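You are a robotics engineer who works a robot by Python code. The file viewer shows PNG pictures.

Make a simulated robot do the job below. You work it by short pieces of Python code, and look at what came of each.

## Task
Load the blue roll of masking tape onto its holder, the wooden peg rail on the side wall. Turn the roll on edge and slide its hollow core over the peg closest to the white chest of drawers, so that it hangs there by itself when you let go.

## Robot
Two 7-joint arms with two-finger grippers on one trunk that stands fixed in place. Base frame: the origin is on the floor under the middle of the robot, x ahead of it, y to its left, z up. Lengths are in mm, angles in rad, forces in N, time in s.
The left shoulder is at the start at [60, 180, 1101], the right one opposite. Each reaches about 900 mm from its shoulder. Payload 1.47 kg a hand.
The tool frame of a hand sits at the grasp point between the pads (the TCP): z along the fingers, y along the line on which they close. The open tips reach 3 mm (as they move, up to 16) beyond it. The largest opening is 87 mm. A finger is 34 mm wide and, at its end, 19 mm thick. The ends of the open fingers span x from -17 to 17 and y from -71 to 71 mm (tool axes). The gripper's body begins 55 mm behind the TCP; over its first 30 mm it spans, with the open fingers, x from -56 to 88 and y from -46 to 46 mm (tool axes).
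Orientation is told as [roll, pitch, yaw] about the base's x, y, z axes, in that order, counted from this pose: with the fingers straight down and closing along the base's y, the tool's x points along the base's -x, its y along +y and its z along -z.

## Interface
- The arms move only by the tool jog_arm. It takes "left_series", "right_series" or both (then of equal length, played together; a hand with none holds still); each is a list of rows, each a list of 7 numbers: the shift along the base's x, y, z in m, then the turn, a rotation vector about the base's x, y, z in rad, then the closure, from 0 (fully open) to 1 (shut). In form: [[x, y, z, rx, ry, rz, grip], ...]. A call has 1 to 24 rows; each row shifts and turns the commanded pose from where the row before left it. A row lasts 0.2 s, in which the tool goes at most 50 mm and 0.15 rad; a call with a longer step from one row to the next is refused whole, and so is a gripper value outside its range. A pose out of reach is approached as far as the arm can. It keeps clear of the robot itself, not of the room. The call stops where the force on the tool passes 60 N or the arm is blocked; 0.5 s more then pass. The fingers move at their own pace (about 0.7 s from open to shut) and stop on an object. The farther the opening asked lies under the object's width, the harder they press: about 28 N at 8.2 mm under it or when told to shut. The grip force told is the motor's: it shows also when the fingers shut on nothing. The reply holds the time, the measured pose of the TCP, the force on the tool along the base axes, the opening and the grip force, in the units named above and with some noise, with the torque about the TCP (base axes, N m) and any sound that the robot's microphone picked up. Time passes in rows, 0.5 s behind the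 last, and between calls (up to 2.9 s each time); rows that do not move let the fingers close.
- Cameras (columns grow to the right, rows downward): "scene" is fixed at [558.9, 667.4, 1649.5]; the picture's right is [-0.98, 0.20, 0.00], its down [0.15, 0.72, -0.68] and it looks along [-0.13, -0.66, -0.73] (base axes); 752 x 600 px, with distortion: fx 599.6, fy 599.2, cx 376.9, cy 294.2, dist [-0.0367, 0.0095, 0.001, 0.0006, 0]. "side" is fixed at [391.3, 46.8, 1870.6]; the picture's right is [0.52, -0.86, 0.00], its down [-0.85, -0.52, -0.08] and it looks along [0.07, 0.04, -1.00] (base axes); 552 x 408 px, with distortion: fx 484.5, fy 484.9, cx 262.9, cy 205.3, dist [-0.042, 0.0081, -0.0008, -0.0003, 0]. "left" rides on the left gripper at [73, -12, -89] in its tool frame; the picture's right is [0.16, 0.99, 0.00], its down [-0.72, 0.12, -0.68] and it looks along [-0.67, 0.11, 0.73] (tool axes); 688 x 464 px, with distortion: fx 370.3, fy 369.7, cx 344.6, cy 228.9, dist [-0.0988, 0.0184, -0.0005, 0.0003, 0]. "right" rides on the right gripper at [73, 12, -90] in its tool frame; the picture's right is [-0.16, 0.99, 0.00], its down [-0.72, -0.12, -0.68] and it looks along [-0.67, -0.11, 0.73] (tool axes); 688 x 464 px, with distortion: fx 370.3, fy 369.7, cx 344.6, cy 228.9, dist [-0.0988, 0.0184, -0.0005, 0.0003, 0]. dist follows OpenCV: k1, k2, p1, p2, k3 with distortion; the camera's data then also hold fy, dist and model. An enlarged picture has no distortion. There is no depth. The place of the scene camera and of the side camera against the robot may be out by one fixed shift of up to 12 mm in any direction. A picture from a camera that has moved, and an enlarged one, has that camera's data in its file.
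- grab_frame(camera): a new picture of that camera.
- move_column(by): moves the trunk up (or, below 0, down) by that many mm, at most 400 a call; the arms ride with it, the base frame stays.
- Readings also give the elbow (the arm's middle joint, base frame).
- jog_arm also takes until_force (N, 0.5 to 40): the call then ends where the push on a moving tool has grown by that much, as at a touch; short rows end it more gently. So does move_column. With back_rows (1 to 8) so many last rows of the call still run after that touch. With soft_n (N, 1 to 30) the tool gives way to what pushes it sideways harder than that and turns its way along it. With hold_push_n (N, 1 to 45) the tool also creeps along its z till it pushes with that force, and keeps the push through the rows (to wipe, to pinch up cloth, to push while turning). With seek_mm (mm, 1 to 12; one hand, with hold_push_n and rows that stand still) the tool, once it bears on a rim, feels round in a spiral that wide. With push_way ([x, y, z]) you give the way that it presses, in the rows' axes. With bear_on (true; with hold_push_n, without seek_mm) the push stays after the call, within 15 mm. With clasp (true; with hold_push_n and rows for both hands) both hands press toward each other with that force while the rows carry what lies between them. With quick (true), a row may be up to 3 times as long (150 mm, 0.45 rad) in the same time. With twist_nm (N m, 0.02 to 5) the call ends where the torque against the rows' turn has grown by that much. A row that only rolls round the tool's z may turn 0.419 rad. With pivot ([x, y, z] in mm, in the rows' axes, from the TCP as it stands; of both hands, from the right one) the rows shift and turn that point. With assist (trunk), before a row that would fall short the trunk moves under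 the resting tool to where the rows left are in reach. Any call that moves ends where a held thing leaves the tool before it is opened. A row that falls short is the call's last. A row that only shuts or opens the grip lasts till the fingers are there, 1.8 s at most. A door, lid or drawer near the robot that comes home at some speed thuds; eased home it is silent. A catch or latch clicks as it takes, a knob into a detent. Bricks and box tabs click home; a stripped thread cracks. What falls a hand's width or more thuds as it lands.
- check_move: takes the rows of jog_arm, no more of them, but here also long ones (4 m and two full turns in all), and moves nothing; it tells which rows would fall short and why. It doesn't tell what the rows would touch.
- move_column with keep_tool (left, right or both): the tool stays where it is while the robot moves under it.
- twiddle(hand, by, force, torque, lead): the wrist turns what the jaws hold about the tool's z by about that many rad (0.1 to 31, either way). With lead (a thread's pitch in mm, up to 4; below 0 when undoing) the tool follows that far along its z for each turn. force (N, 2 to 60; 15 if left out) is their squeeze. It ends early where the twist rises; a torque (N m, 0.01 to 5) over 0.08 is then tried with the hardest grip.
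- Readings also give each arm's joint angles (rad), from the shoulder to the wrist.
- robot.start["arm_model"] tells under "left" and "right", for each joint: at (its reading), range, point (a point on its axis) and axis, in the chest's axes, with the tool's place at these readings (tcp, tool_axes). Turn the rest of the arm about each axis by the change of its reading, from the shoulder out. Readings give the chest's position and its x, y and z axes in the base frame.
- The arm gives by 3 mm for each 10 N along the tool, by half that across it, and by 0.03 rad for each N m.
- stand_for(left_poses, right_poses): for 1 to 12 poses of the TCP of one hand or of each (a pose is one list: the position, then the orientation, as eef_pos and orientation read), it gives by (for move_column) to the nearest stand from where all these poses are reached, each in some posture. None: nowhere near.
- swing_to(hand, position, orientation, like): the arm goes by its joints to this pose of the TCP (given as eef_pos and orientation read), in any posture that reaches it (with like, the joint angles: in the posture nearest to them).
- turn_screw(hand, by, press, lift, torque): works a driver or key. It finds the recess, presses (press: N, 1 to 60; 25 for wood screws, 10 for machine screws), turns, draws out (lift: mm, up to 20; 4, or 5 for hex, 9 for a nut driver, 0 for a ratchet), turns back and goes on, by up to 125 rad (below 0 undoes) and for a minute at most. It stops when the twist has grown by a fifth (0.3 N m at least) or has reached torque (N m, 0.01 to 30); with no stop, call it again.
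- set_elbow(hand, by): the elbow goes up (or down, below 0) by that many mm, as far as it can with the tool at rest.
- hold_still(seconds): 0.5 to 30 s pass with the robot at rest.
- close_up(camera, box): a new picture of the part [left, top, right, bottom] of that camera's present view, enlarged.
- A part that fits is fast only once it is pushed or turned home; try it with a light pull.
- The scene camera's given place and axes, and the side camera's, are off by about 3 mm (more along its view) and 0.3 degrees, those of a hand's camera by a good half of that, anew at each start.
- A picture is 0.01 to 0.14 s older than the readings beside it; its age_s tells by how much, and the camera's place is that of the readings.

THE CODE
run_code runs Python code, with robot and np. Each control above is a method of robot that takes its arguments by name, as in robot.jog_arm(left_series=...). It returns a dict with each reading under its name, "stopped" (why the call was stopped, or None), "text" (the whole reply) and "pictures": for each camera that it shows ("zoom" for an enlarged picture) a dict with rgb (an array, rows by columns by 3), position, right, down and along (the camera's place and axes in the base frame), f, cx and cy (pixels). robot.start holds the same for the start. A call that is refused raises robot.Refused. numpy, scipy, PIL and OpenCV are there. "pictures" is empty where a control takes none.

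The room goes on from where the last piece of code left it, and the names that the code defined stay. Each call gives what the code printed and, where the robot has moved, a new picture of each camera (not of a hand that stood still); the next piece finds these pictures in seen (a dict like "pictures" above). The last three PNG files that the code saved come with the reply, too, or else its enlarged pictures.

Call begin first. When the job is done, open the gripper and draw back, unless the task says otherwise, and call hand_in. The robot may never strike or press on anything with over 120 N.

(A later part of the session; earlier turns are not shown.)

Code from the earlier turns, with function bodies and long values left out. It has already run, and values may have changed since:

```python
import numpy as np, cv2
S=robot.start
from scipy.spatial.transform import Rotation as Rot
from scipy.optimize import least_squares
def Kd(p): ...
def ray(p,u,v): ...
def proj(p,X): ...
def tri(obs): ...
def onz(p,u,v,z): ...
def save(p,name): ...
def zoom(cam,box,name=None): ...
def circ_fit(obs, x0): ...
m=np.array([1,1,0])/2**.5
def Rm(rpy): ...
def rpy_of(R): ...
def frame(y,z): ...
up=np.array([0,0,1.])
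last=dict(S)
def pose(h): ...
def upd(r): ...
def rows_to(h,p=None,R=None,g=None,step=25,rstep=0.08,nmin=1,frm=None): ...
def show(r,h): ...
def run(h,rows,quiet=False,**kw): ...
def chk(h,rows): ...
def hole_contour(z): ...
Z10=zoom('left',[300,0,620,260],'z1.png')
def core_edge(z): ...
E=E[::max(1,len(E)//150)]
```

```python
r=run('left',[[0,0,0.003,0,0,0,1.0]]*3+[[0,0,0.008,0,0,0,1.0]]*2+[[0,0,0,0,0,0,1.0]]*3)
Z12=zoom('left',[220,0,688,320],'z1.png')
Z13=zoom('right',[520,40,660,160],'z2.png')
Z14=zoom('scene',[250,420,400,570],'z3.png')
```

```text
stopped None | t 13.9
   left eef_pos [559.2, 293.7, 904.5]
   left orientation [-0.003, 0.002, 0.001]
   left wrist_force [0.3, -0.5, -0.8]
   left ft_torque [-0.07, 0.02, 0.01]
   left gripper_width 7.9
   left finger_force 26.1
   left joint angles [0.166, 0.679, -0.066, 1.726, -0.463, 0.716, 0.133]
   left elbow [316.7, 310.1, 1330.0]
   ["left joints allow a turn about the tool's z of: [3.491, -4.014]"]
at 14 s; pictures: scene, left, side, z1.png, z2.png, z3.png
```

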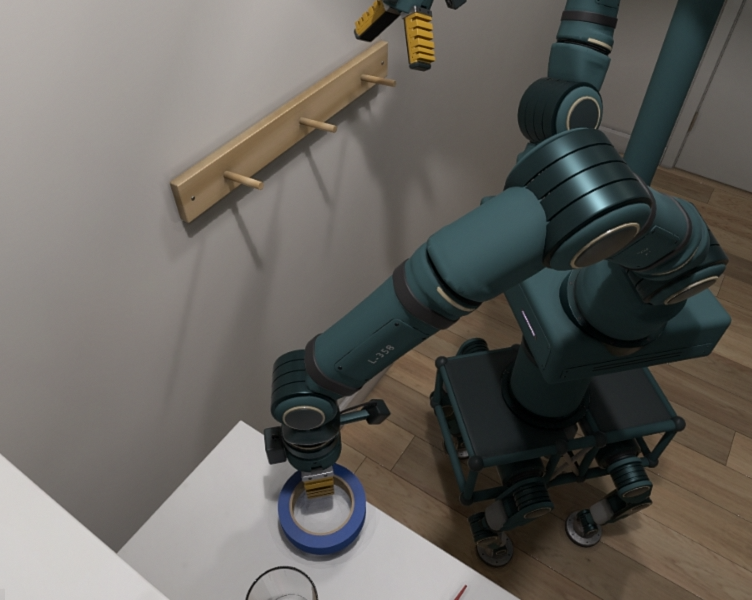

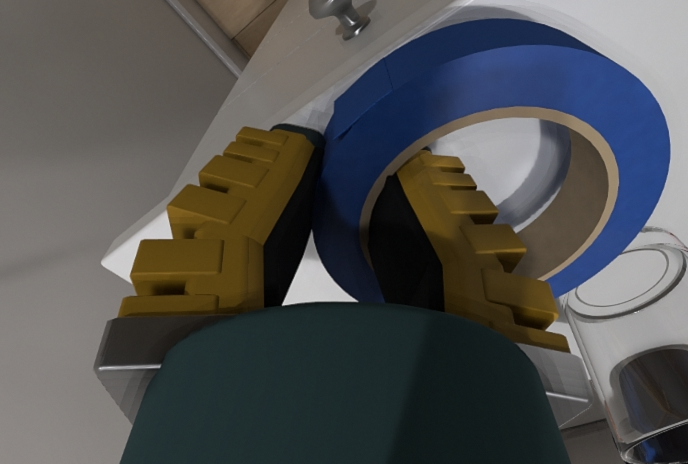

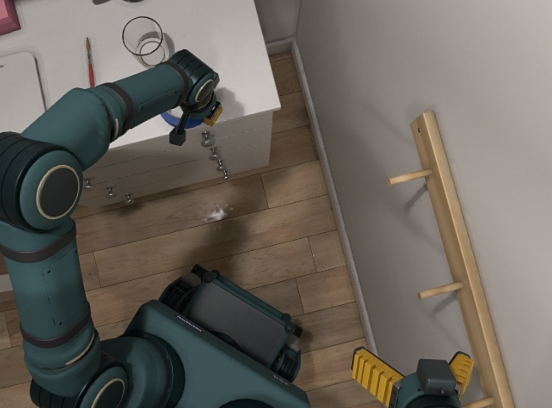

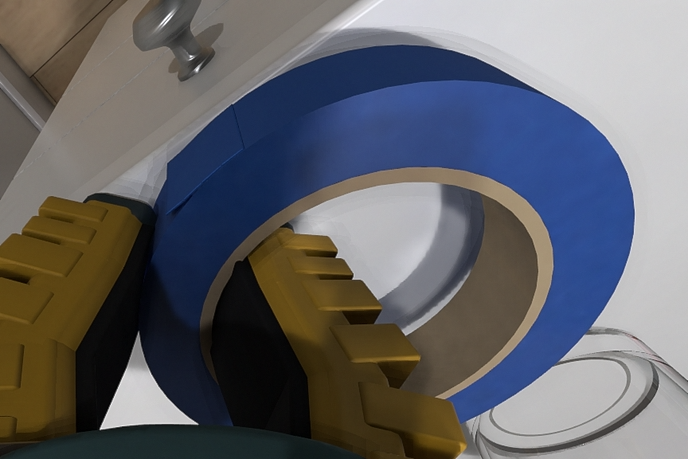

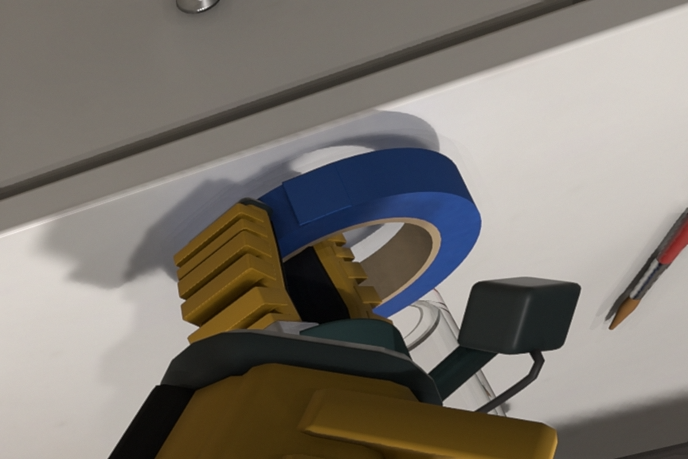

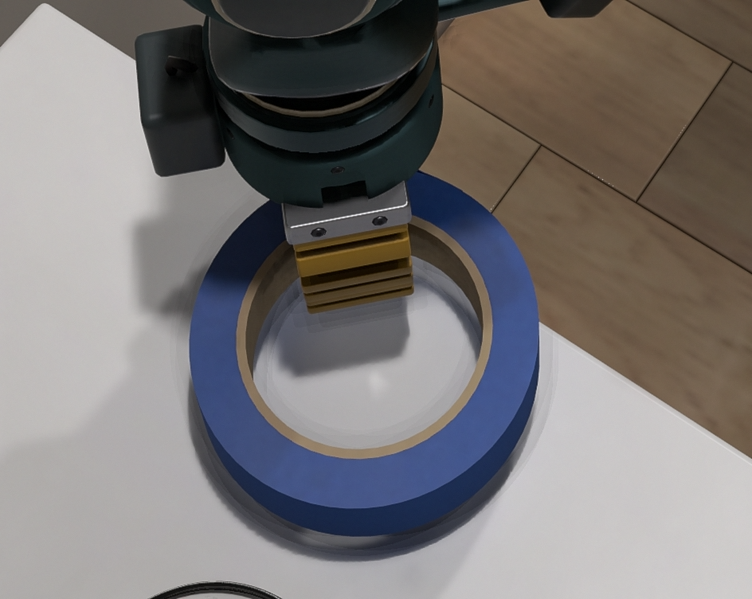

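```python
def ring_fit(z,h='left',x0=None,rad=41.35):
    p,R=pose(h)
    E=core_edge(z);E=E[::max(1,len(E)//200)]
    rays=np.array([ray(z,u,v)[1] for u,v in E])@R; o=(np.array(z['position'])-p)@R
    def res(x):
        nn=np.array([x[3],x[4],1.]);nn/=np.linalg.norm(nn)
        t=((x[:3]-o)@nn)/(rays@nn);P=o+rays*t[:,None]
        return np.linalg.norm(P-x[:3],axis=1)-rad
    s=least_squares(res,[0,45,-4,0,0] if x0 is None else x0,loss='cauchy',f_scale=0.4)
    return s.x,np.median(abs(s.fun))
print(ring_fit(Z12))
r=upd(robot.hold_still(seconds=3));show(r,'left')
Z12=zoom('left',[220,0,688,320],'z1.png')
print(ring_fit(Z12))
```

```text
(array([ 1.377, 46.645, -3.811, -0.008, -0.011]), np.float64(0.10476352340330664))
stopped None | t 16.9
   left eef_pos [559.2, 293.8, 904.4]
   left orientation [-0.003, 0.002, 0.001]
   left wrist_force [0.4, 1.1, -0.5]
   left ft_torque [-0.06, 0.0, -0.02]
   left gripper_width 7.9
   left finger_force 25.7
   left joint angles [0.166, 0.679, -0.066, 1.726, -0.463, 0.716, 0.133]
   left elbow [316.7, 310.1, 1330.0]
   []
(array([ 1.467, 46.481, -3.741, -0.007, -0.016]), np.float64(0.10427087078749864))
at 17 s; pictures: scene, side, z1.png
```

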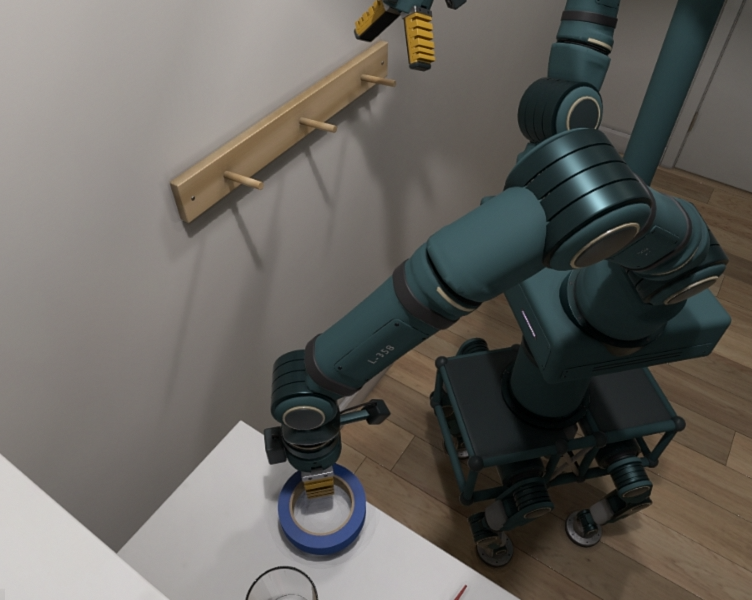

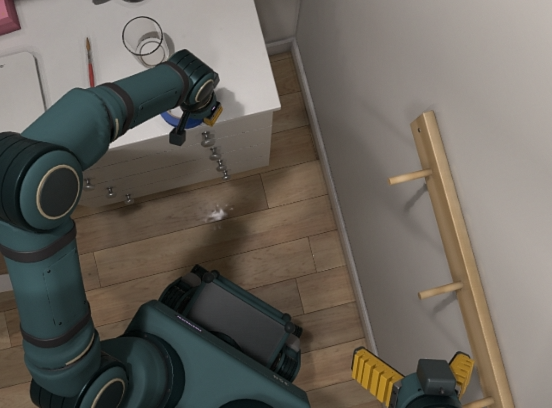

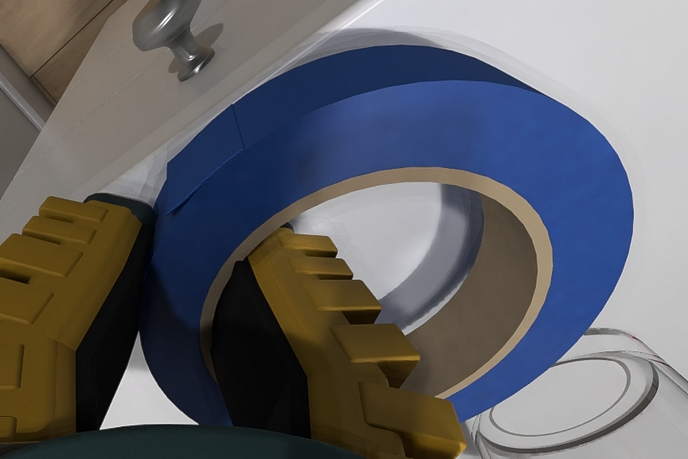

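```python
r=run('left',rows_to('left',[559,280,1060],Rm([0,0,0]),step=15))
tip=np.array([581.5,-70.5,1103.]); a=np.array([0.7025,-0.7025,-0.113]);a/=np.linalg.norm(a)
def Rang(ang):
    y=m*np.cos(np.radians(ang))+up*np.sin(np.radians(ang));return frame(y,a)
upp=Rang(90)[:,1]
def tcp_for(R,s,off,c=np.array([1.4,46.5,20.2])):
    # s: depth of the roll's far face past the tip; off: roll centre below the peg axis
    return tip+a*s-upp*off-R@c
for ang in [0,45,90]:
    R=Rang(ang);t=tcp_for(R,-50,20);print(ang,t)
    rows=rows_to('left',t,R,step=25,rstep=0.12);print(len(rows));chk('left',rows)
```

```text
stopped None | t 19.5
   left eef_pos [559.7, 278.8, 1062.2]
   left orientation [-0.003, 0.0, 0.001]
   left wrist_force [0.1, 0.1, -0.8]
   left ft_torque [-0.04, 0.0, -0.04]
   left gripper_width 7.9
   left finger_force 25.9
   left joint angles [0.07, 0.447, -0.017, 1.642, -0.391, 1.056, 0.11]
   left elbow [251.8, 298.8, 1390.2]
   ["left joints allow a turn about the tool's z of: [3.491, -4.014]"]
0 [ 497.812  -52.573 1092.453]
14
every row is in reach
45 [ 504.019  -41.063 1059.484]
17
every row is in reach
90 [ 525.875  -16.855 1044.859]
22
every row is in reach
at 20 s; pictures: scene, left, side
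```

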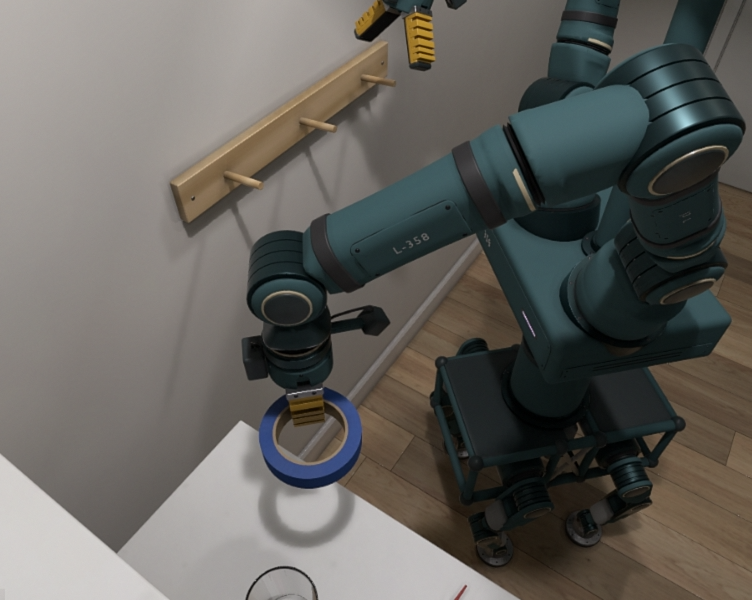

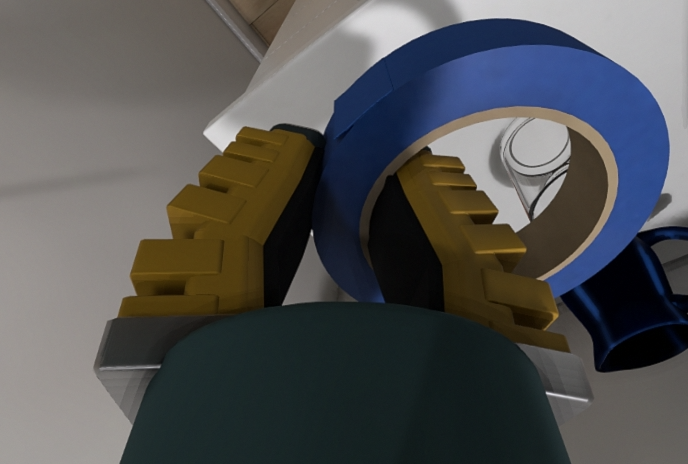

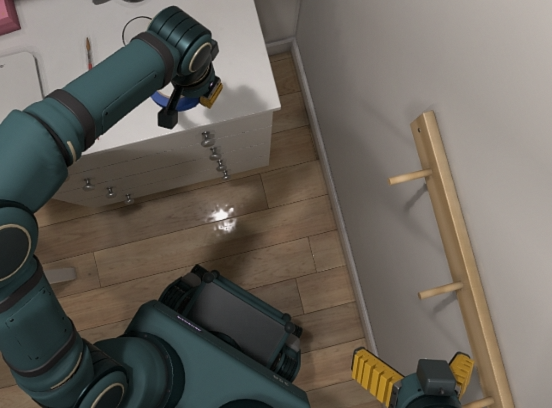

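```python
AM=S['arm_model']
def fk(h,q,allp=False):
    M=AM[h];T=np.eye(4);pts=[]
    for i in range(7):
        ax=np.array(M['axis'][i]);ax=ax/np.linalg.norm(ax);pt=np.array(M['point'][i])
        pts.append(T[:3,:3]@pt+T[:3,3])
        Ri=Rot.from_rotvec(ax*(q[i]-M['at'][i])).as_matrix();Ti=np.eye(4);Ti[:3,:3]=Ri;Ti[:3,3]=pt-Ri@pt;T=T@Ti
    cp=np.array(r.get('chest position',S['chest position']))
    p=T[:3,:3]@np.array(M['tcp'])+T[:3,3]+cp;R=T[:3,:3]@np.array(M['tool_axes']).T
    return (p,R,np.array(pts)+cp) if allp else (p,R)
def ik(h,q0,p,R,w=3):
    def res(q):
        pp,RR=fk(h,q);return np.r_[pp-p,200*Rot.from_matrix(RR@R.T).as_rotvec(),w*(q-q0)]
    lo,hi=np.array(AM[h]['range']).T
    return least_squares(res,np.clip(q0,lo+1e-3,hi-1e-3),bounds=(lo,hi)).x
def sim(h,way,N=8):
    q=np.array(last[h+'_joint angles']);p,R=pose(h)
    for p1,R1 in way:
        rv=Rot.from_matrix(R1@R.T).as_rotvec()
        for i in range(1,N+1):
            pi=p+(np.array(p1)-p)*i/N;Ri=Rot.from_rotvec(rv*i/N).as_matrix()@R
            q=ik(h,q,pi,Ri);pp,RR,pts=fk(h,q,True);print(q.round(2),pi.round(),'el',pts[3].round(),'wr',pts[5].round())
        p,R=np.array(p1),R1;print()
print(r['chest position'],fk('left',last['left_joint angles'])[0])
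R90=Rang(90)
sim('left',[([590,100,1060],R90),(tcp_for(R90,-50,20),R90),(tcp_for(R90,65,32),R90)],6)
R45=Rang(45)
sim('left',[([590,100,1060],R45),(tcp_for(R45,-50,20),R45)],6)
```

```text
[29.7, 0.1, 1100.2] [ 559.654  279.263 1061.046]
[ 0.    0.35 -0.    1.87 -0.63  0.71  0.08] [ 565.  249. 1062.] el [ 220.  293. 1409.] wr [ 510.  236. 1246.]
[-0.11  0.3  -0.1   2.07 -1.09  0.36  0.25] [ 570.  219. 1061.] el [ 201.  284. 1421.] wr [ 464.  212. 1222.]
[ 0.35  0.32  0.42  2.21 -2.27  0.36  1.02] [ 575.  189. 1061.] el [ 202.  328. 1403.] wr [ 431.  204. 1188.]
[ 0.81  0.51  0.91  2.28 -2.86  0.54  1.04] [ 580.  160. 1061.] el [ 218.  401. 1345.] wr [ 416.  210. 1148.]
[ 1.11  1.03  1.32  2.26 -2.86  0.53  0.22] [ 585.  130. 1060.] el [ 232.  494. 1175.] wr [ 424.  223. 1110.]
[ 1.13  1.25  1.37  2.15 -2.86  0.22 -0.29] [ 590.  100. 1060.] el [ 242.  497. 1099.] wr [ 455.  235. 1082.]

[ 1.11  1.29  1.37  2.2  -2.86  0.3  -0.31] [ 579.   81. 1057.] el [ 250.  492. 1087.] wr [ 444.  216. 1079.]
[ 1.08  1.33  1.37  2.24 -2.86  0.38 -0.34] [ 569.   61. 1055.] el [ 259.  486. 1074.] wr [ 433.  196. 1077.]
[ 1.05  1.37  1.38  2.27 -2.86  0.45 -0.36] [ 558.   42. 1052.] el [ 269.  477. 1060.] wr [ 423.  177. 1074.]
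[ 1.02  1.43  1.38  2.3  -2.86  0.53 -0.4 ] [ 547.   22. 1050.] el [ 279.  467. 1043.] wr [ 412.  157. 1072.]
[ 0.99  1.49  1.39  2.33 -2.86  0.62 -0.44] [ 537.    3. 1047.] el [ 290.  454. 1023.] wr [ 401.  138. 1069.]
[ 0.96  1.57  1.39  2.36 -2.86  0.7  -0.49] [ 526.  -17. 1045.] el [ 300.  437. 1000.] wr [ 391.  118. 1067.]

[ 0.91  1.61  1.39  2.3  -2.86  0.7  -0.52] [ 539.  -30. 1041.] el [311. 422. 991.] wr [ 404.  105. 1062.]
[ 0.87  1.64  1.39  2.25 -2.86  0.7  -0.55] [ 552.  -43. 1037.] el [321. 407. 983.] wr [ 417.   92. 1058.]
[ 0.83  1.68  1.4   2.19 -2.86  0.69 -0.58] [ 566.  -57. 1032.] el [331. 392. 975.] wr [ 431.   78. 1054.]
[ 0.79  1.71  1.4   2.14 -2.86  0.69 -0.61] [ 579.  -70. 1028.] el [339. 376. 969.] wr [ 444.   65. 1050.]
[ 0.75  1.74  1.41  2.08 -2.86  0.67 -0.63] [ 592.  -83. 1024.] el [347. 360. 963.] wr [ 457.   52. 1046.]
[ 0.71  1.77  1.42  2.01 -2.86  0.66 -0.66] [ 606.  -97. 1020.] el [354. 345. 958.] wr [ 471.   38. 1042.]

[ 0.07  0.35  0.03  1.84 -0.47  0.72  0.02] [ 565.  249. 1062.] el [ 220.  302. 1406.] wr [ 515.  255. 1248.]
[ 0.07  0.29  0.05  2.01 -0.57  0.36 -0.06] [ 570.  219. 1061.] el [ 201.  304. 1414.] wr [ 476.  240. 1228.]
[ 0.03  0.29 -0.02  2.14 -0.67 -0.01 -0.17] [ 575.  189. 1061.] el [ 198.  301. 1417.] wr [ 447.  234. 1198.]
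[ 0.05  0.33 -0.03  2.21 -0.74 -0.38 -0.34] [ 580.  160. 1061.] el [ 214.  302. 1409.] wr [ 433.  233. 1160.]
[ 0.1   0.43 -0.02  2.22 -0.88 -0.7  -0.5 ] [ 585.  130. 1060.] el [ 244.  306. 1390.] wr [ 435.  235. 1120.]
[ 0.15  0.55  0.    2.15 -1.06 -0.96 -0.64] [ 590.  100. 1060.] el [ 280.  310. 1362.] wr [ 455.  235. 1082.]

[ 0.11  0.55  0.01  2.21 -0.98 -0.97 -0.71] [ 576.   76. 1060.] el [ 280.  301. 1366.] wr [ 440.  212. 1082.]
[ 0.06  0.55  0.03  2.26 -0.89 -0.98 -0.78] [ 561.   53. 1060.] el [ 281.  292. 1369.] wr [ 426.  188. 1082.]
[ 0.02  0.55  0.04  2.31 -0.79 -1.   -0.85] [ 547.   29. 1060.] el [ 283.  281. 1372.] wr [ 412.  165. 1081.]
[-0.03  0.56  0.06  2.35 -0.7  -1.02 -0.91] [ 533.    6. 1060.] el [ 286.  269. 1374.] wr [ 398.  141. 1081.]
[-0.09  0.58  0.08  2.38 -0.6  -1.04 -0.97] [ 518.  -18. 1060.] el [ 289.  255. 1375.] wr [ 383.  118. 1081.]
[-0.15  0.6   0.1   2.41 -0.51 -1.07 -1.02] [ 504.  -41. 1059.] el [ 292.  240. 1376.] wr [ 369.   94. 1081.]
at 20 s; pictures: none, as the robot has not moved
```

```python
rows=rows_to('left',[590,100,1060],R45,step=15,rstep=0.085);print(len(rows));chk('left',rows)
r=run('left',rows[:12])
if not r['stopped'] and r['left_elbow'][2]>1300:
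    r=run('left',rows[12:])
```

```text
24
every row is in reach
stopped None | t 22.6
   left eef_pos [575.0, 190.4, 1058.5]
   left orientation [0.312, -0.727, -0.784]
   left wrist_force [-0.7, 0.0, -1.5]
   left ft_torque [-0.03, 0.02, -0.02]
   left gripper_width 7.9
   left finger_force 25.9
   left joint angles [0.005, 0.29, -0.051, 2.143, -0.723, -0.026, -0.117]
   left elbow [198.1, 299.5, 1416.0]
   ["left joints allow a turn about the tool's z of: [3.665, -5.411]"]
stopped None | t 25.3
   left eef_pos [591.4, 99.0, 1057.8]
   left orientation [1.418, -0.778, -2.252]
   left wrist_force [0.4, -0.1, -0.9]
   left ft_torque [0.0, 0.03, -0.01]
   left gripper_width 8.3
   left finger_force 27.0
   left joint angles [0.019, 0.567, -0.15, 2.149, -1.051, -1.037, -0.607]
   left elbow [285.8, 287.3, 1365.3]
   ["left joints allow a turn about the tool's z of: [3.491, -6.283]"]
at 25 s; pictures: scene, left, side
```

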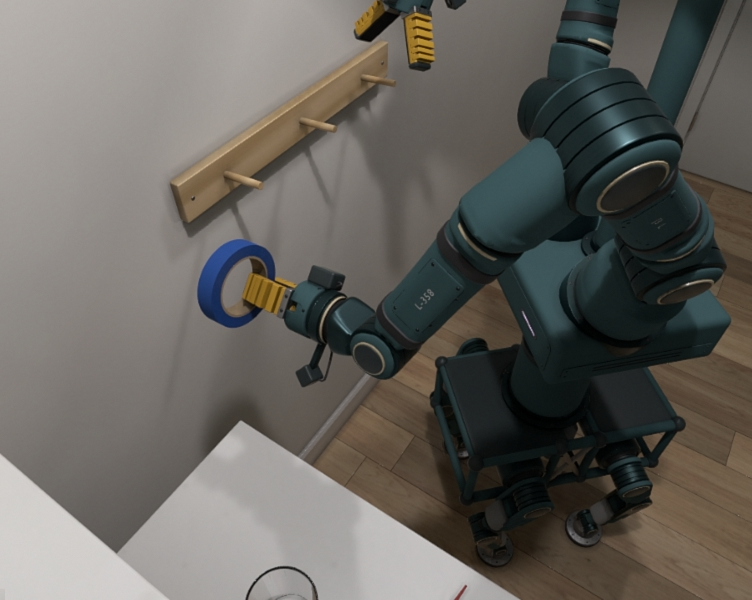

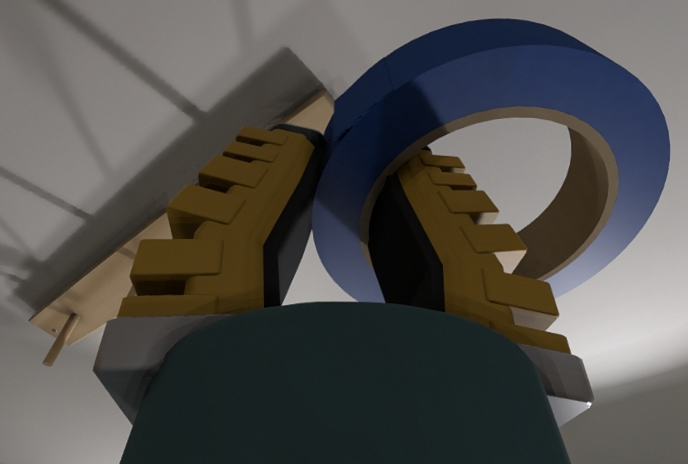

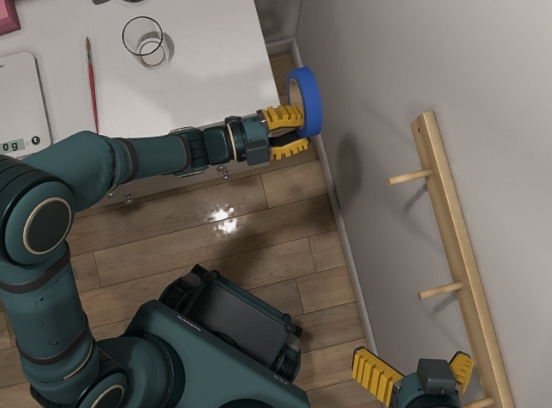

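```python
t=tcp_for(R90,-45,18)
rows=rows_to('left',t,R90,step=12,rstep=0.07);print(len(rows));chk('left',rows)
r=run('left',rows+[[0,0,0,0,0,0,1.0]]*2)
Z15=zoom('right',[280,110,520,290],'z1.png')
Z16=zoom('side',[290,100,470,260],'z2.png')
Z17=zoom('scene',[160,120,400,320],'z3.png')
```

```text
12
every row is in reach
stopped None | t 28.2
   left eef_pos [528.8, -21.2, 1045.3]
   left orientation [1.456, -0.003, -2.351]
   left wrist_force [-0.1, 0.0, -1.0]
   left ft_torque [0.02, -0.01, 0.0]
   left gripper_width 8.3
   left finger_force 26.5
   left joint angles [-0.319, 0.639, -0.187, 2.349, -0.614, -1.141, -1.637]
   left elbow [294.7, 205.6, 1381.2]
   ["left joints allow a turn about the tool's z of: [2.967, -6.283]"]
at 28 s; pictures: scene, left, side, z1.png, z2.png, z3.png
```

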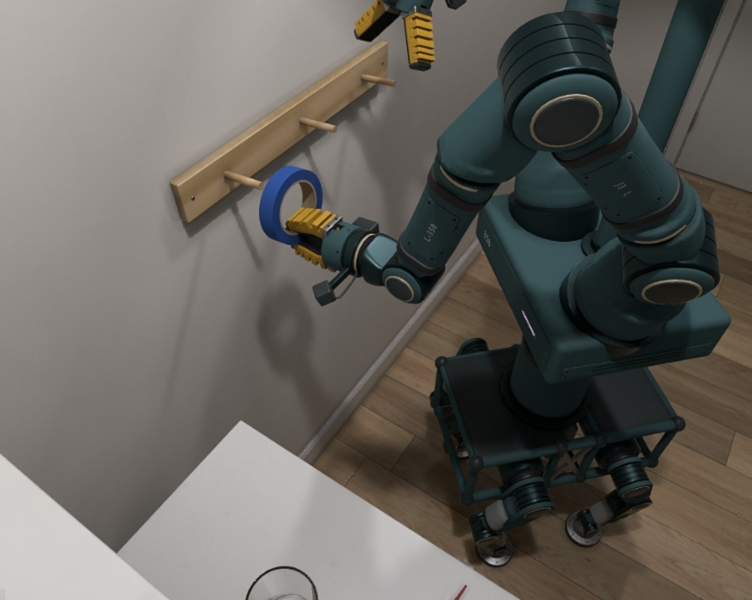

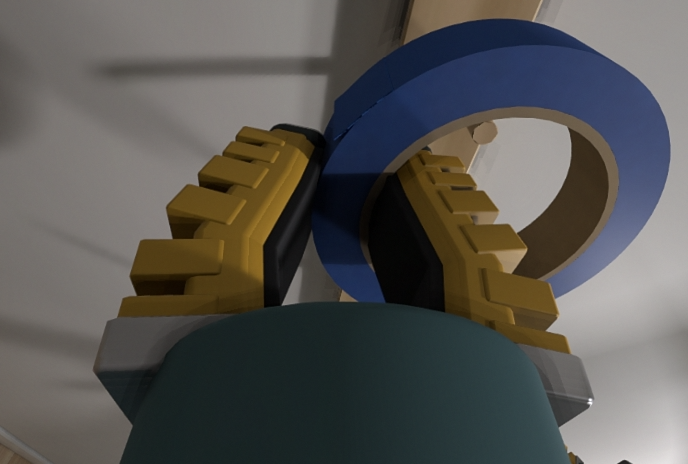

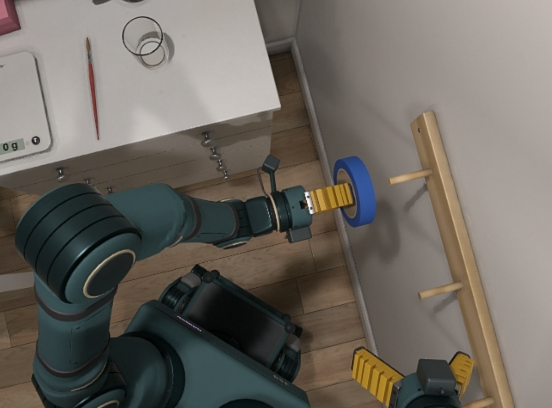

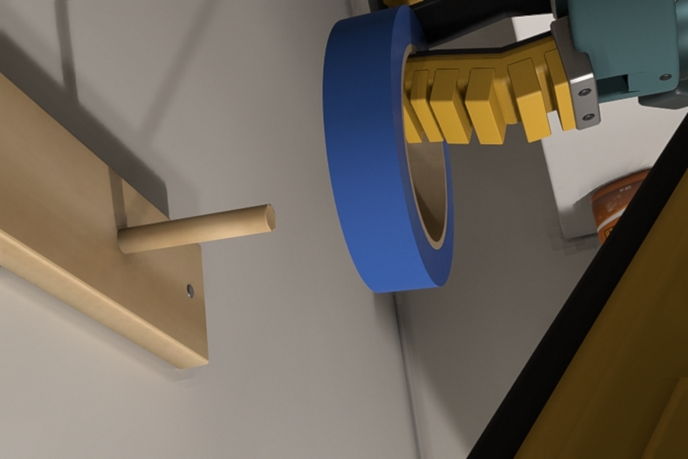

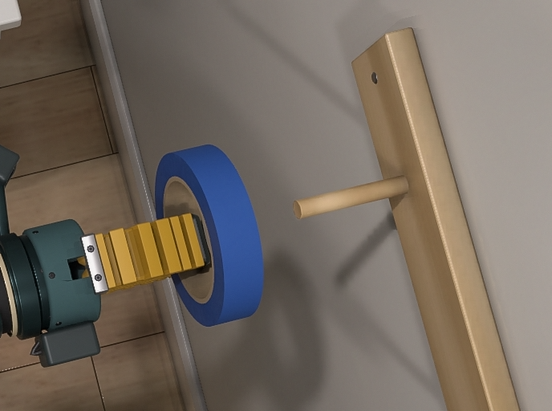

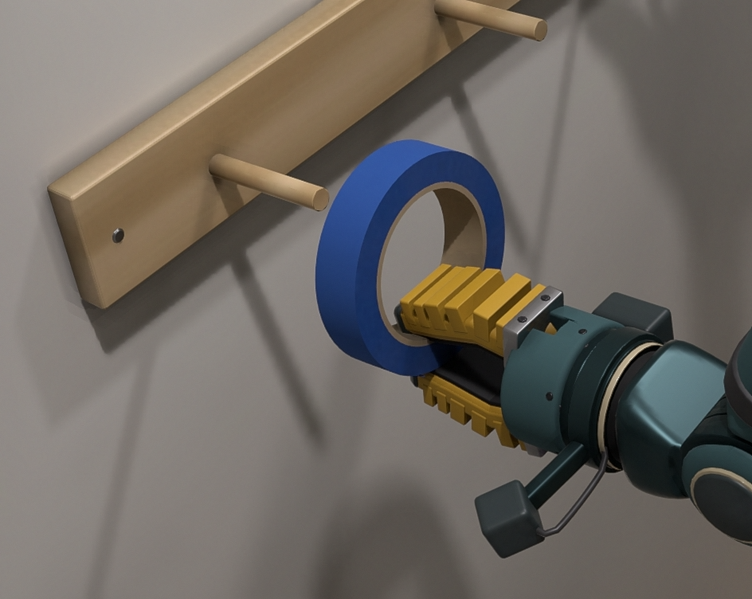

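```python
L=robot.grab_frame(camera='left')['pictures']['left']
p,R=pose('left')
print('pred',proj(L,tip))
for obs in [[(L,485,132),(Z15,270,217)],[(L,485,132),(Z16,298,209),(Z17,320,199)],[(L,485,132),(Z15,270,217),(Z16,298,209),(Z17,320,199)]]:
    X,e=tri(obs);print(X,e,'tool',(X-p)@R)
print(ring_fit(L))
```

```text
pred [[481.756 135.393]]
[ 581.848  -68.044 1101.997] [1.4, 1.4] tool [ 3.85  64.429 63.695]
[ 584.396  -73.266 1105.566] [0.3, 1.1, 1.0] tool [ 1.92  68.596 68.736]
[ 583.231  -71.667 1104.261] [0.7, 4.7, 1.4, 3.3] tool [ 2.241 67.078 66.945]
(array([ 2.412, 46.635, -2.79 , -0.005, -0.02 ]), np.float64(0.1674175784366696))
at 28 s; pictures: none, as the robot has not moved
```

```python
r=run('left',rows_to('left',p+a*80-R[:,0]*0,None,step=5),until_force=4)
Z15=zoom('right',[270,130,470,280],'z1.png')
Z16=zoom('side',[320,100,470,250],'z2.png')
```

```text
stopped None | t 31.9
   left eef_pos [584.0, -75.0, 1036.6]
   left orientation [1.456, -0.003, -2.351]
   left wrist_force [-0.2, 0.3, -0.8]
   left ft_torque [0.02, 0.01, 0.0]
   left gripper_width 8.3
   left finger_force 26.9
   left joint angles [-0.37, 0.777, -0.141, 2.117, -0.534, -1.038, -1.604]
   left elbow [326.9, 169.2, 1350.6]
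   ["left joints allow a turn about the tool's z of: [2.967, -6.283]"]
at 32 s; pictures: scene, left, side, z1.png, z2.png
```

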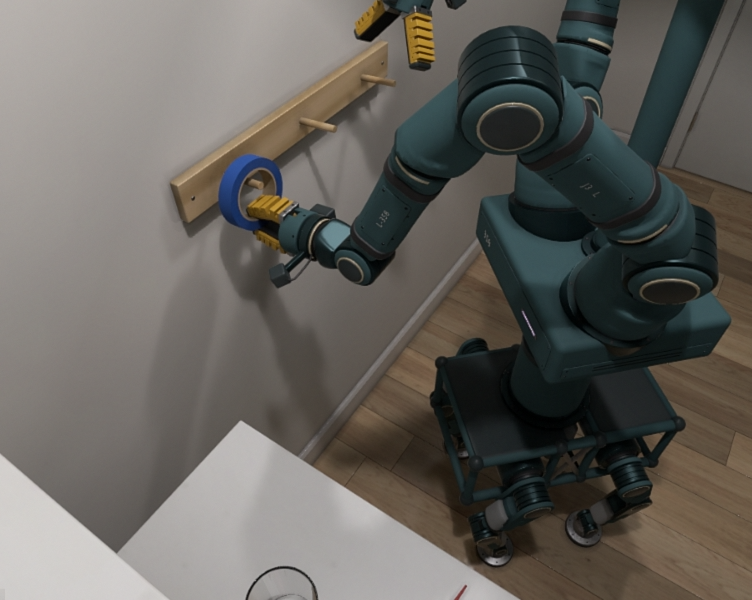

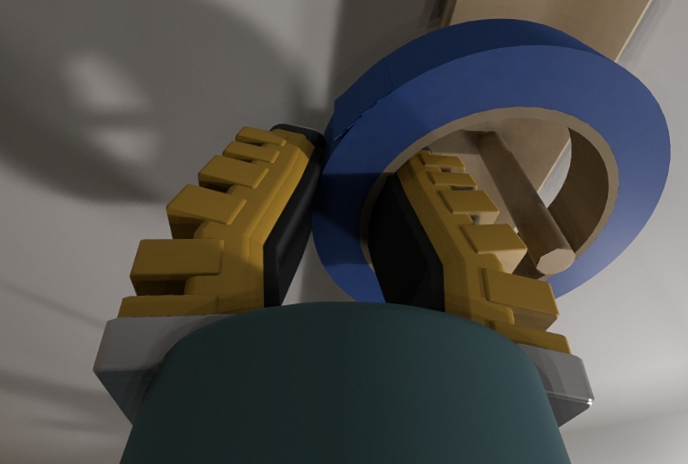

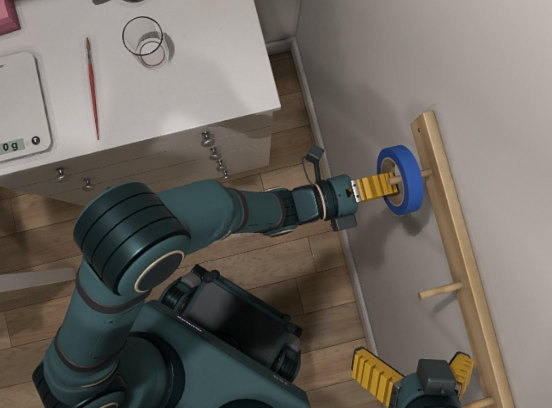

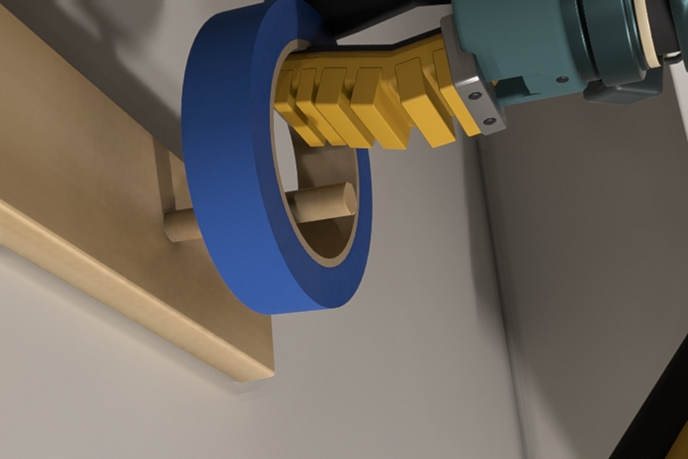

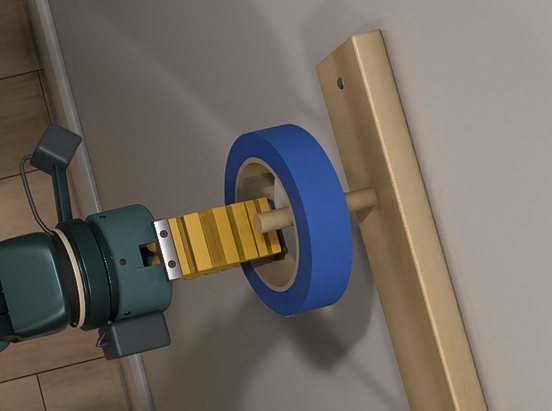

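```python
L2=seen['left'];p,R=pose('left')
X,e=tri([(L,485,132),(L2,556,262)]);print('tip LL',X,e,(X-p)@R)
X,e=tri([(L,485,132),(L2,556,262),(Z16,260,223),(Z15,350,199)]);print('tip',X,e,(X-p)@R)
Y,e=tri([(L2,485,139),(Z16,371,198),(Z15,170,226)]);print('root',Y,e,(Y-p)@R)
print(ring_fit(L2))
r=run('left',rows_to('left',p+a*28,None,step=3),until_force=3)
Z15=zoom('right',[250,130,450,280],'z1.png')
Z16=zoom('side',[330,100,480,250],'z2.png')
```

```text
tip LL [ 580.034  -63.214 1101.103] [0.7, 0.7] [  5.394  62.823 -18.427]
tip [ 581.837  -70.836 1104.082] [1.6, 1.9, 3.5, 3.1] [  1.236  66.531 -12.167]
root [ 633.002 -122.413 1093.978] [0.5, 2.0, 2.1] [ 0.597 64.812 61.159]
(array([ 0.789, 46.854, -1.583, -0.011, -0.011]), np.float64(0.19060240845325893))
stopped None | t 34.4
   left eef_pos [604.4, -96.1, 1033.7]
   left orientation [1.456, -0.003, -2.351]
   left wrist_force [-0.4, 0.1, -0.8]
   left ft_torque [0.01, 0.01, 0.02]
   left gripper_width 8.3
   left finger_force 27.1
   left joint angles [-0.387, 0.829, -0.129, 2.026, -0.513, -0.997, -1.592]
   left elbow [330.7, 154.7, 1344.1]
   ["left joints allow a turn about the tool's z of: [2.967, -6.283]"]
at 34 s; pictures: scene, left, side, z1.png, z2.png
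```

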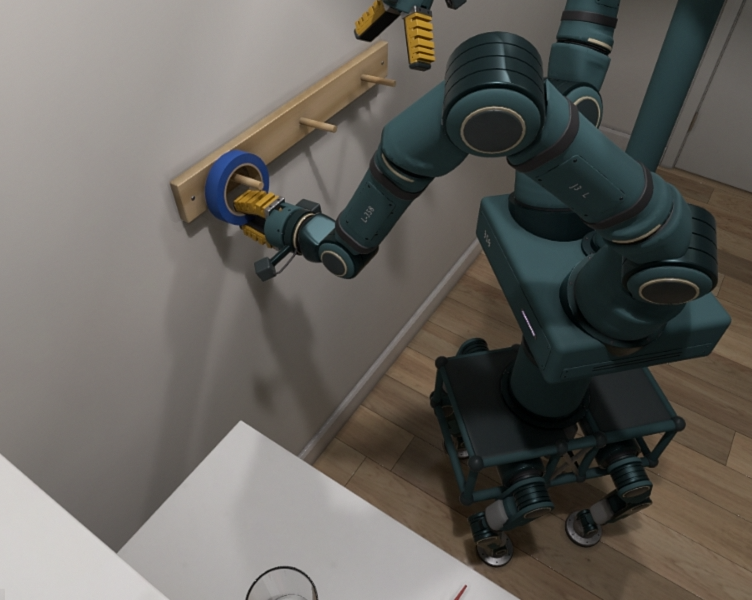

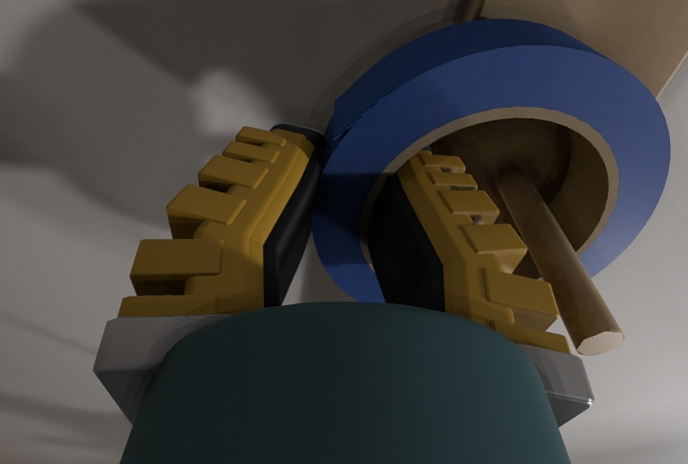

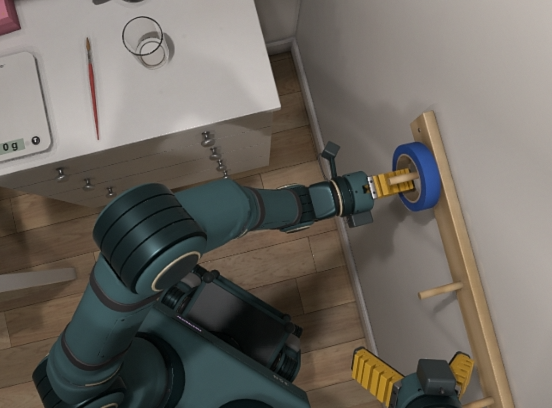

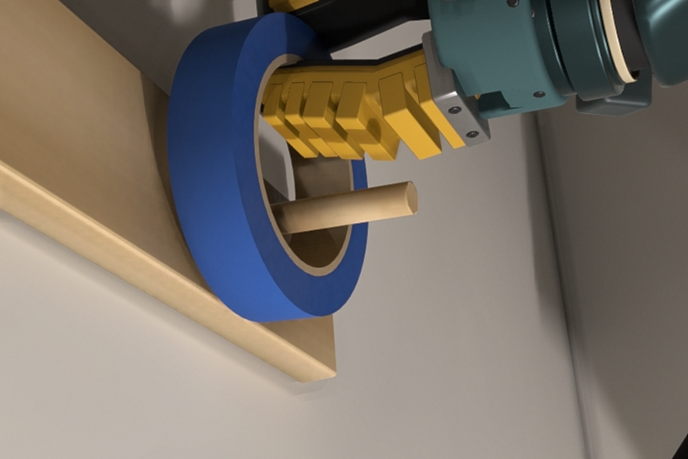

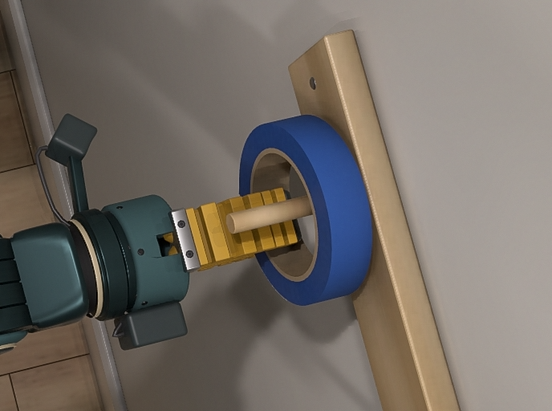

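```python
r=upd(robot.hold_still(seconds=1));print(r['left_wrist_force'])
p_before,R=pose('left')
r=run('left',[[0,0,-0.002,0,0,0,1.0]]*4+[[0,0,-0.0008,0,0,0,1.0]]*16,until_force=2)
r=upd(robot.hold_still(seconds=1));show(r,'left')
print(pose('left')[0]-p_before)
Z15=zoom('right',[250,110,450,260],'z1.png')
Z17=zoom('scene',[170,130,330,290],'z2.png')
```

```text
[0.2, -0.4, -2.0]
stopped stopped in row 11 (left hand): the force on the tool changed by as much as was asked; the commanded pose now lies on the row's line, as far along as the tool got | t 38.2
   left eef_pos [604.6, -97.7, 1019.6]
   left orientation [1.456, -0.003, -2.351]
   left wrist_force [0.4, 0.7, -0.3]
   left ft_torque [0.04, -0.01, 0.0]
   left gripper_width 8.3
   left finger_force 26.9
   left joint angles [-0.38, 0.86, -0.131, 2.021, -0.511, -1.023, -1.602]
   left elbow [339.9, 151.9, 1331.5]
   ["left joints allow a turn about the tool's z of: [2.967, -6.283]", "stopped in row 11 (left hand): the force on the tool changed by as much as was asked; the commanded pose now lies on the row's line, as far along as the tool got"]
stopped None | t 39.2
   left eef_pos [604.7, -97.7, 1019.6]
   left orientation [1.456, -0.003, -2.351]
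   left wrist_force [0.6, 0.0, -0.7]
   left ft_torque [0.01, -0.02, 0.01]
   left gripper_width 8.3
   left finger_force 27.2
   left joint angles [-0.38, 0.86, -0.131, 2.021, -0.511, -1.023, -1.602]
   left elbow [339.9, 151.9, 1331.5]
   []
[  0.1  -1.5 -14. ]
at 39 s; pictures: scene, left, side, z1.png, z2.png
```

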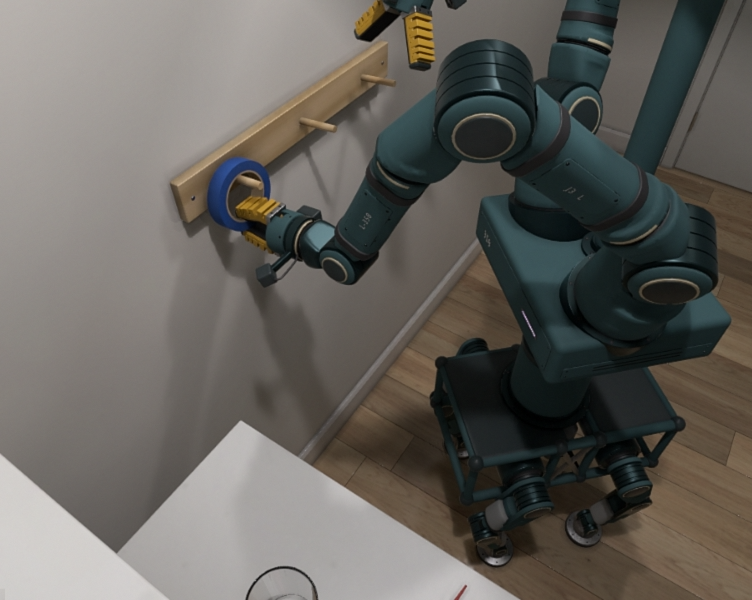

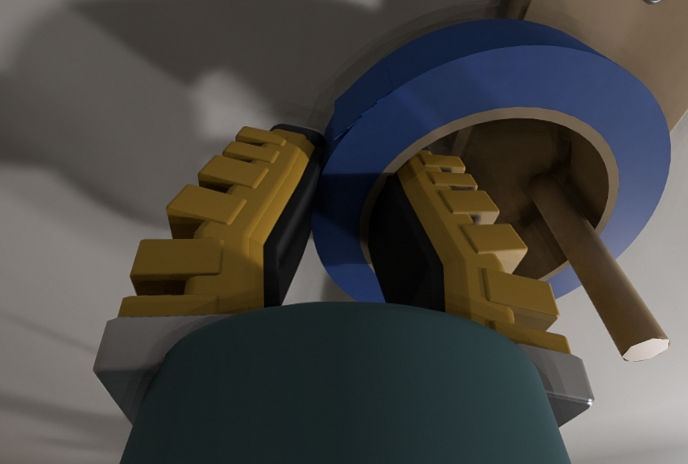

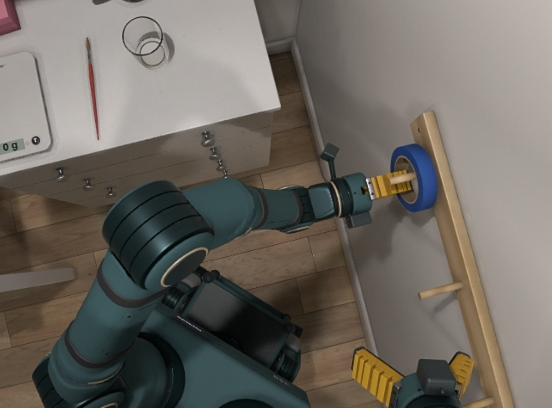

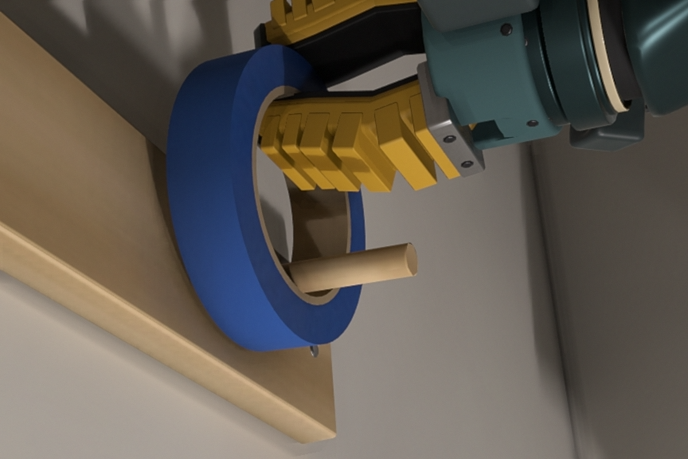

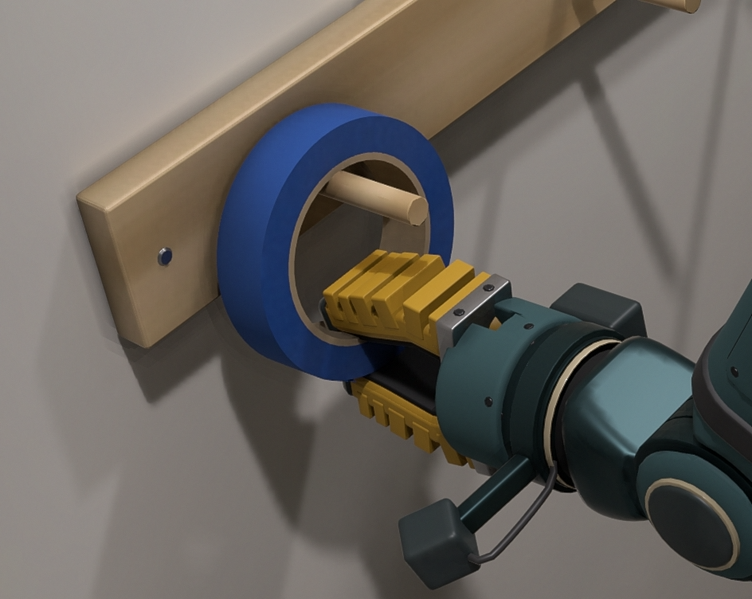

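```python
r=run('left',[[0,0,0,0,0,0,g] for g in [0.92,0.86,0.80,0.74,0.68,0.62,0.56,0.52,0.52,0.52,0.52]])
Z15=zoom('right',[250,100,450,250],'z1.png')
Z17=zoom('scene',[170,130,330,290],'z2.png')
```

```text
stopped None | t 42.6
   left eef_pos [604.7, -97.7, 1019.5]
   left orientation [1.456, -0.003, -2.351]
   left wrist_force [0.4, -1.2, -0.5]
   left ft_torque [-0.02, -0.02, 0.02]
   left gripper_width 42.6
   left finger_force 4.4
   left joint angles [-0.38, 0.86, -0.131, 2.021, -0.511, -1.023, -1.602]
   left elbow [341.0, 150.5, 1335.7]
   ["left joints allow a turn about the tool's z of: [2.967, -6.283]"]
at 43 s; pictures: scene, left, side, z1.png, z2.png
```

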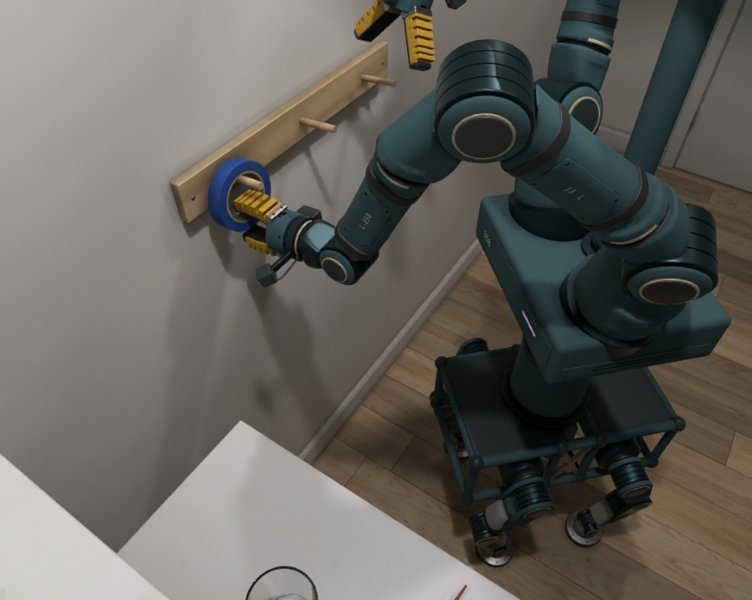

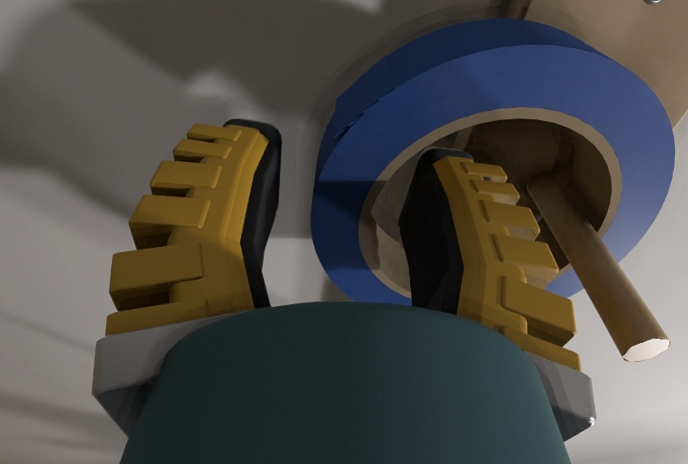

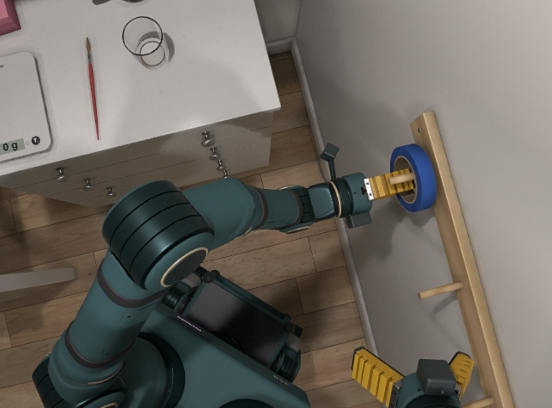

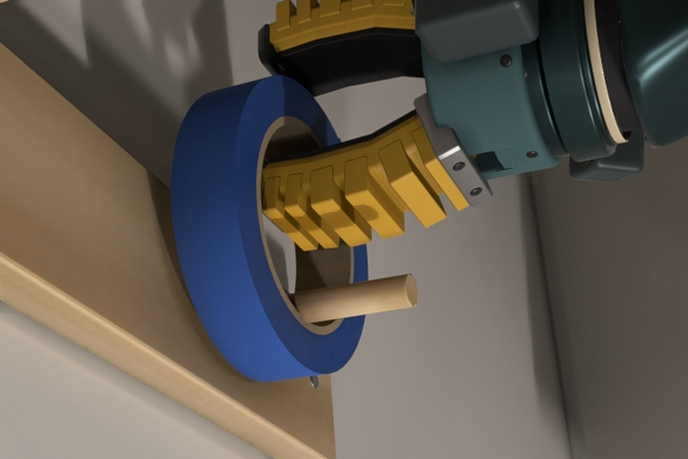

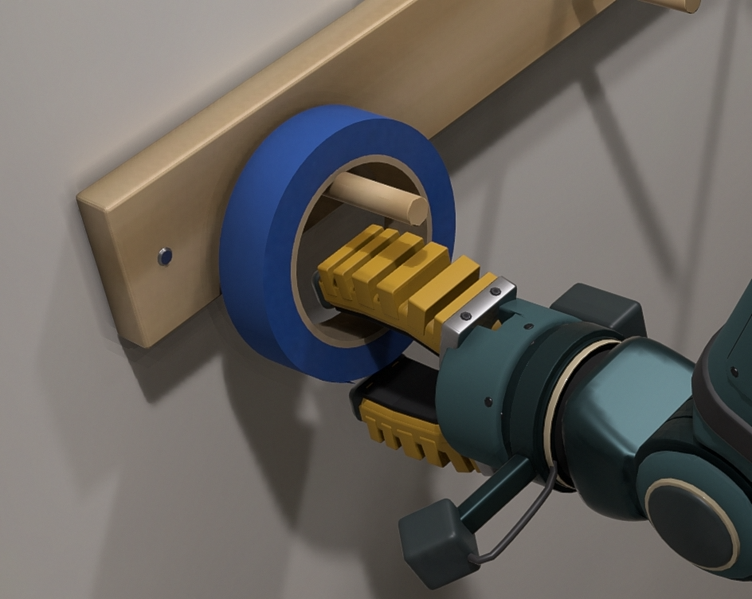

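```python
p,R=pose('left')
r=run('left',rows_to('left',p-a*110,None,step=5),until_force=3)
```

```text
stopped None | t 47.6
   left eef_pos [525.2, -17.7, 1031.9]
   left orientation [1.456, -0.003, -2.351]
   left wrist_force [0.0, -0.3, 1.0]
   left ft_torque [0.01, 0.01, -0.02]
   left gripper_width 42.6
   left finger_force 4.0
   left joint angles [-0.305, 0.675, -0.19, 2.351, -0.621, -1.178, -1.651]
   left elbow [304.5, 203.3, 1366.7]
   ["left joints allow a turn about the tool's z of: [2.967, -6.283]"]
at 48 s; pictures: scene, left, side
```

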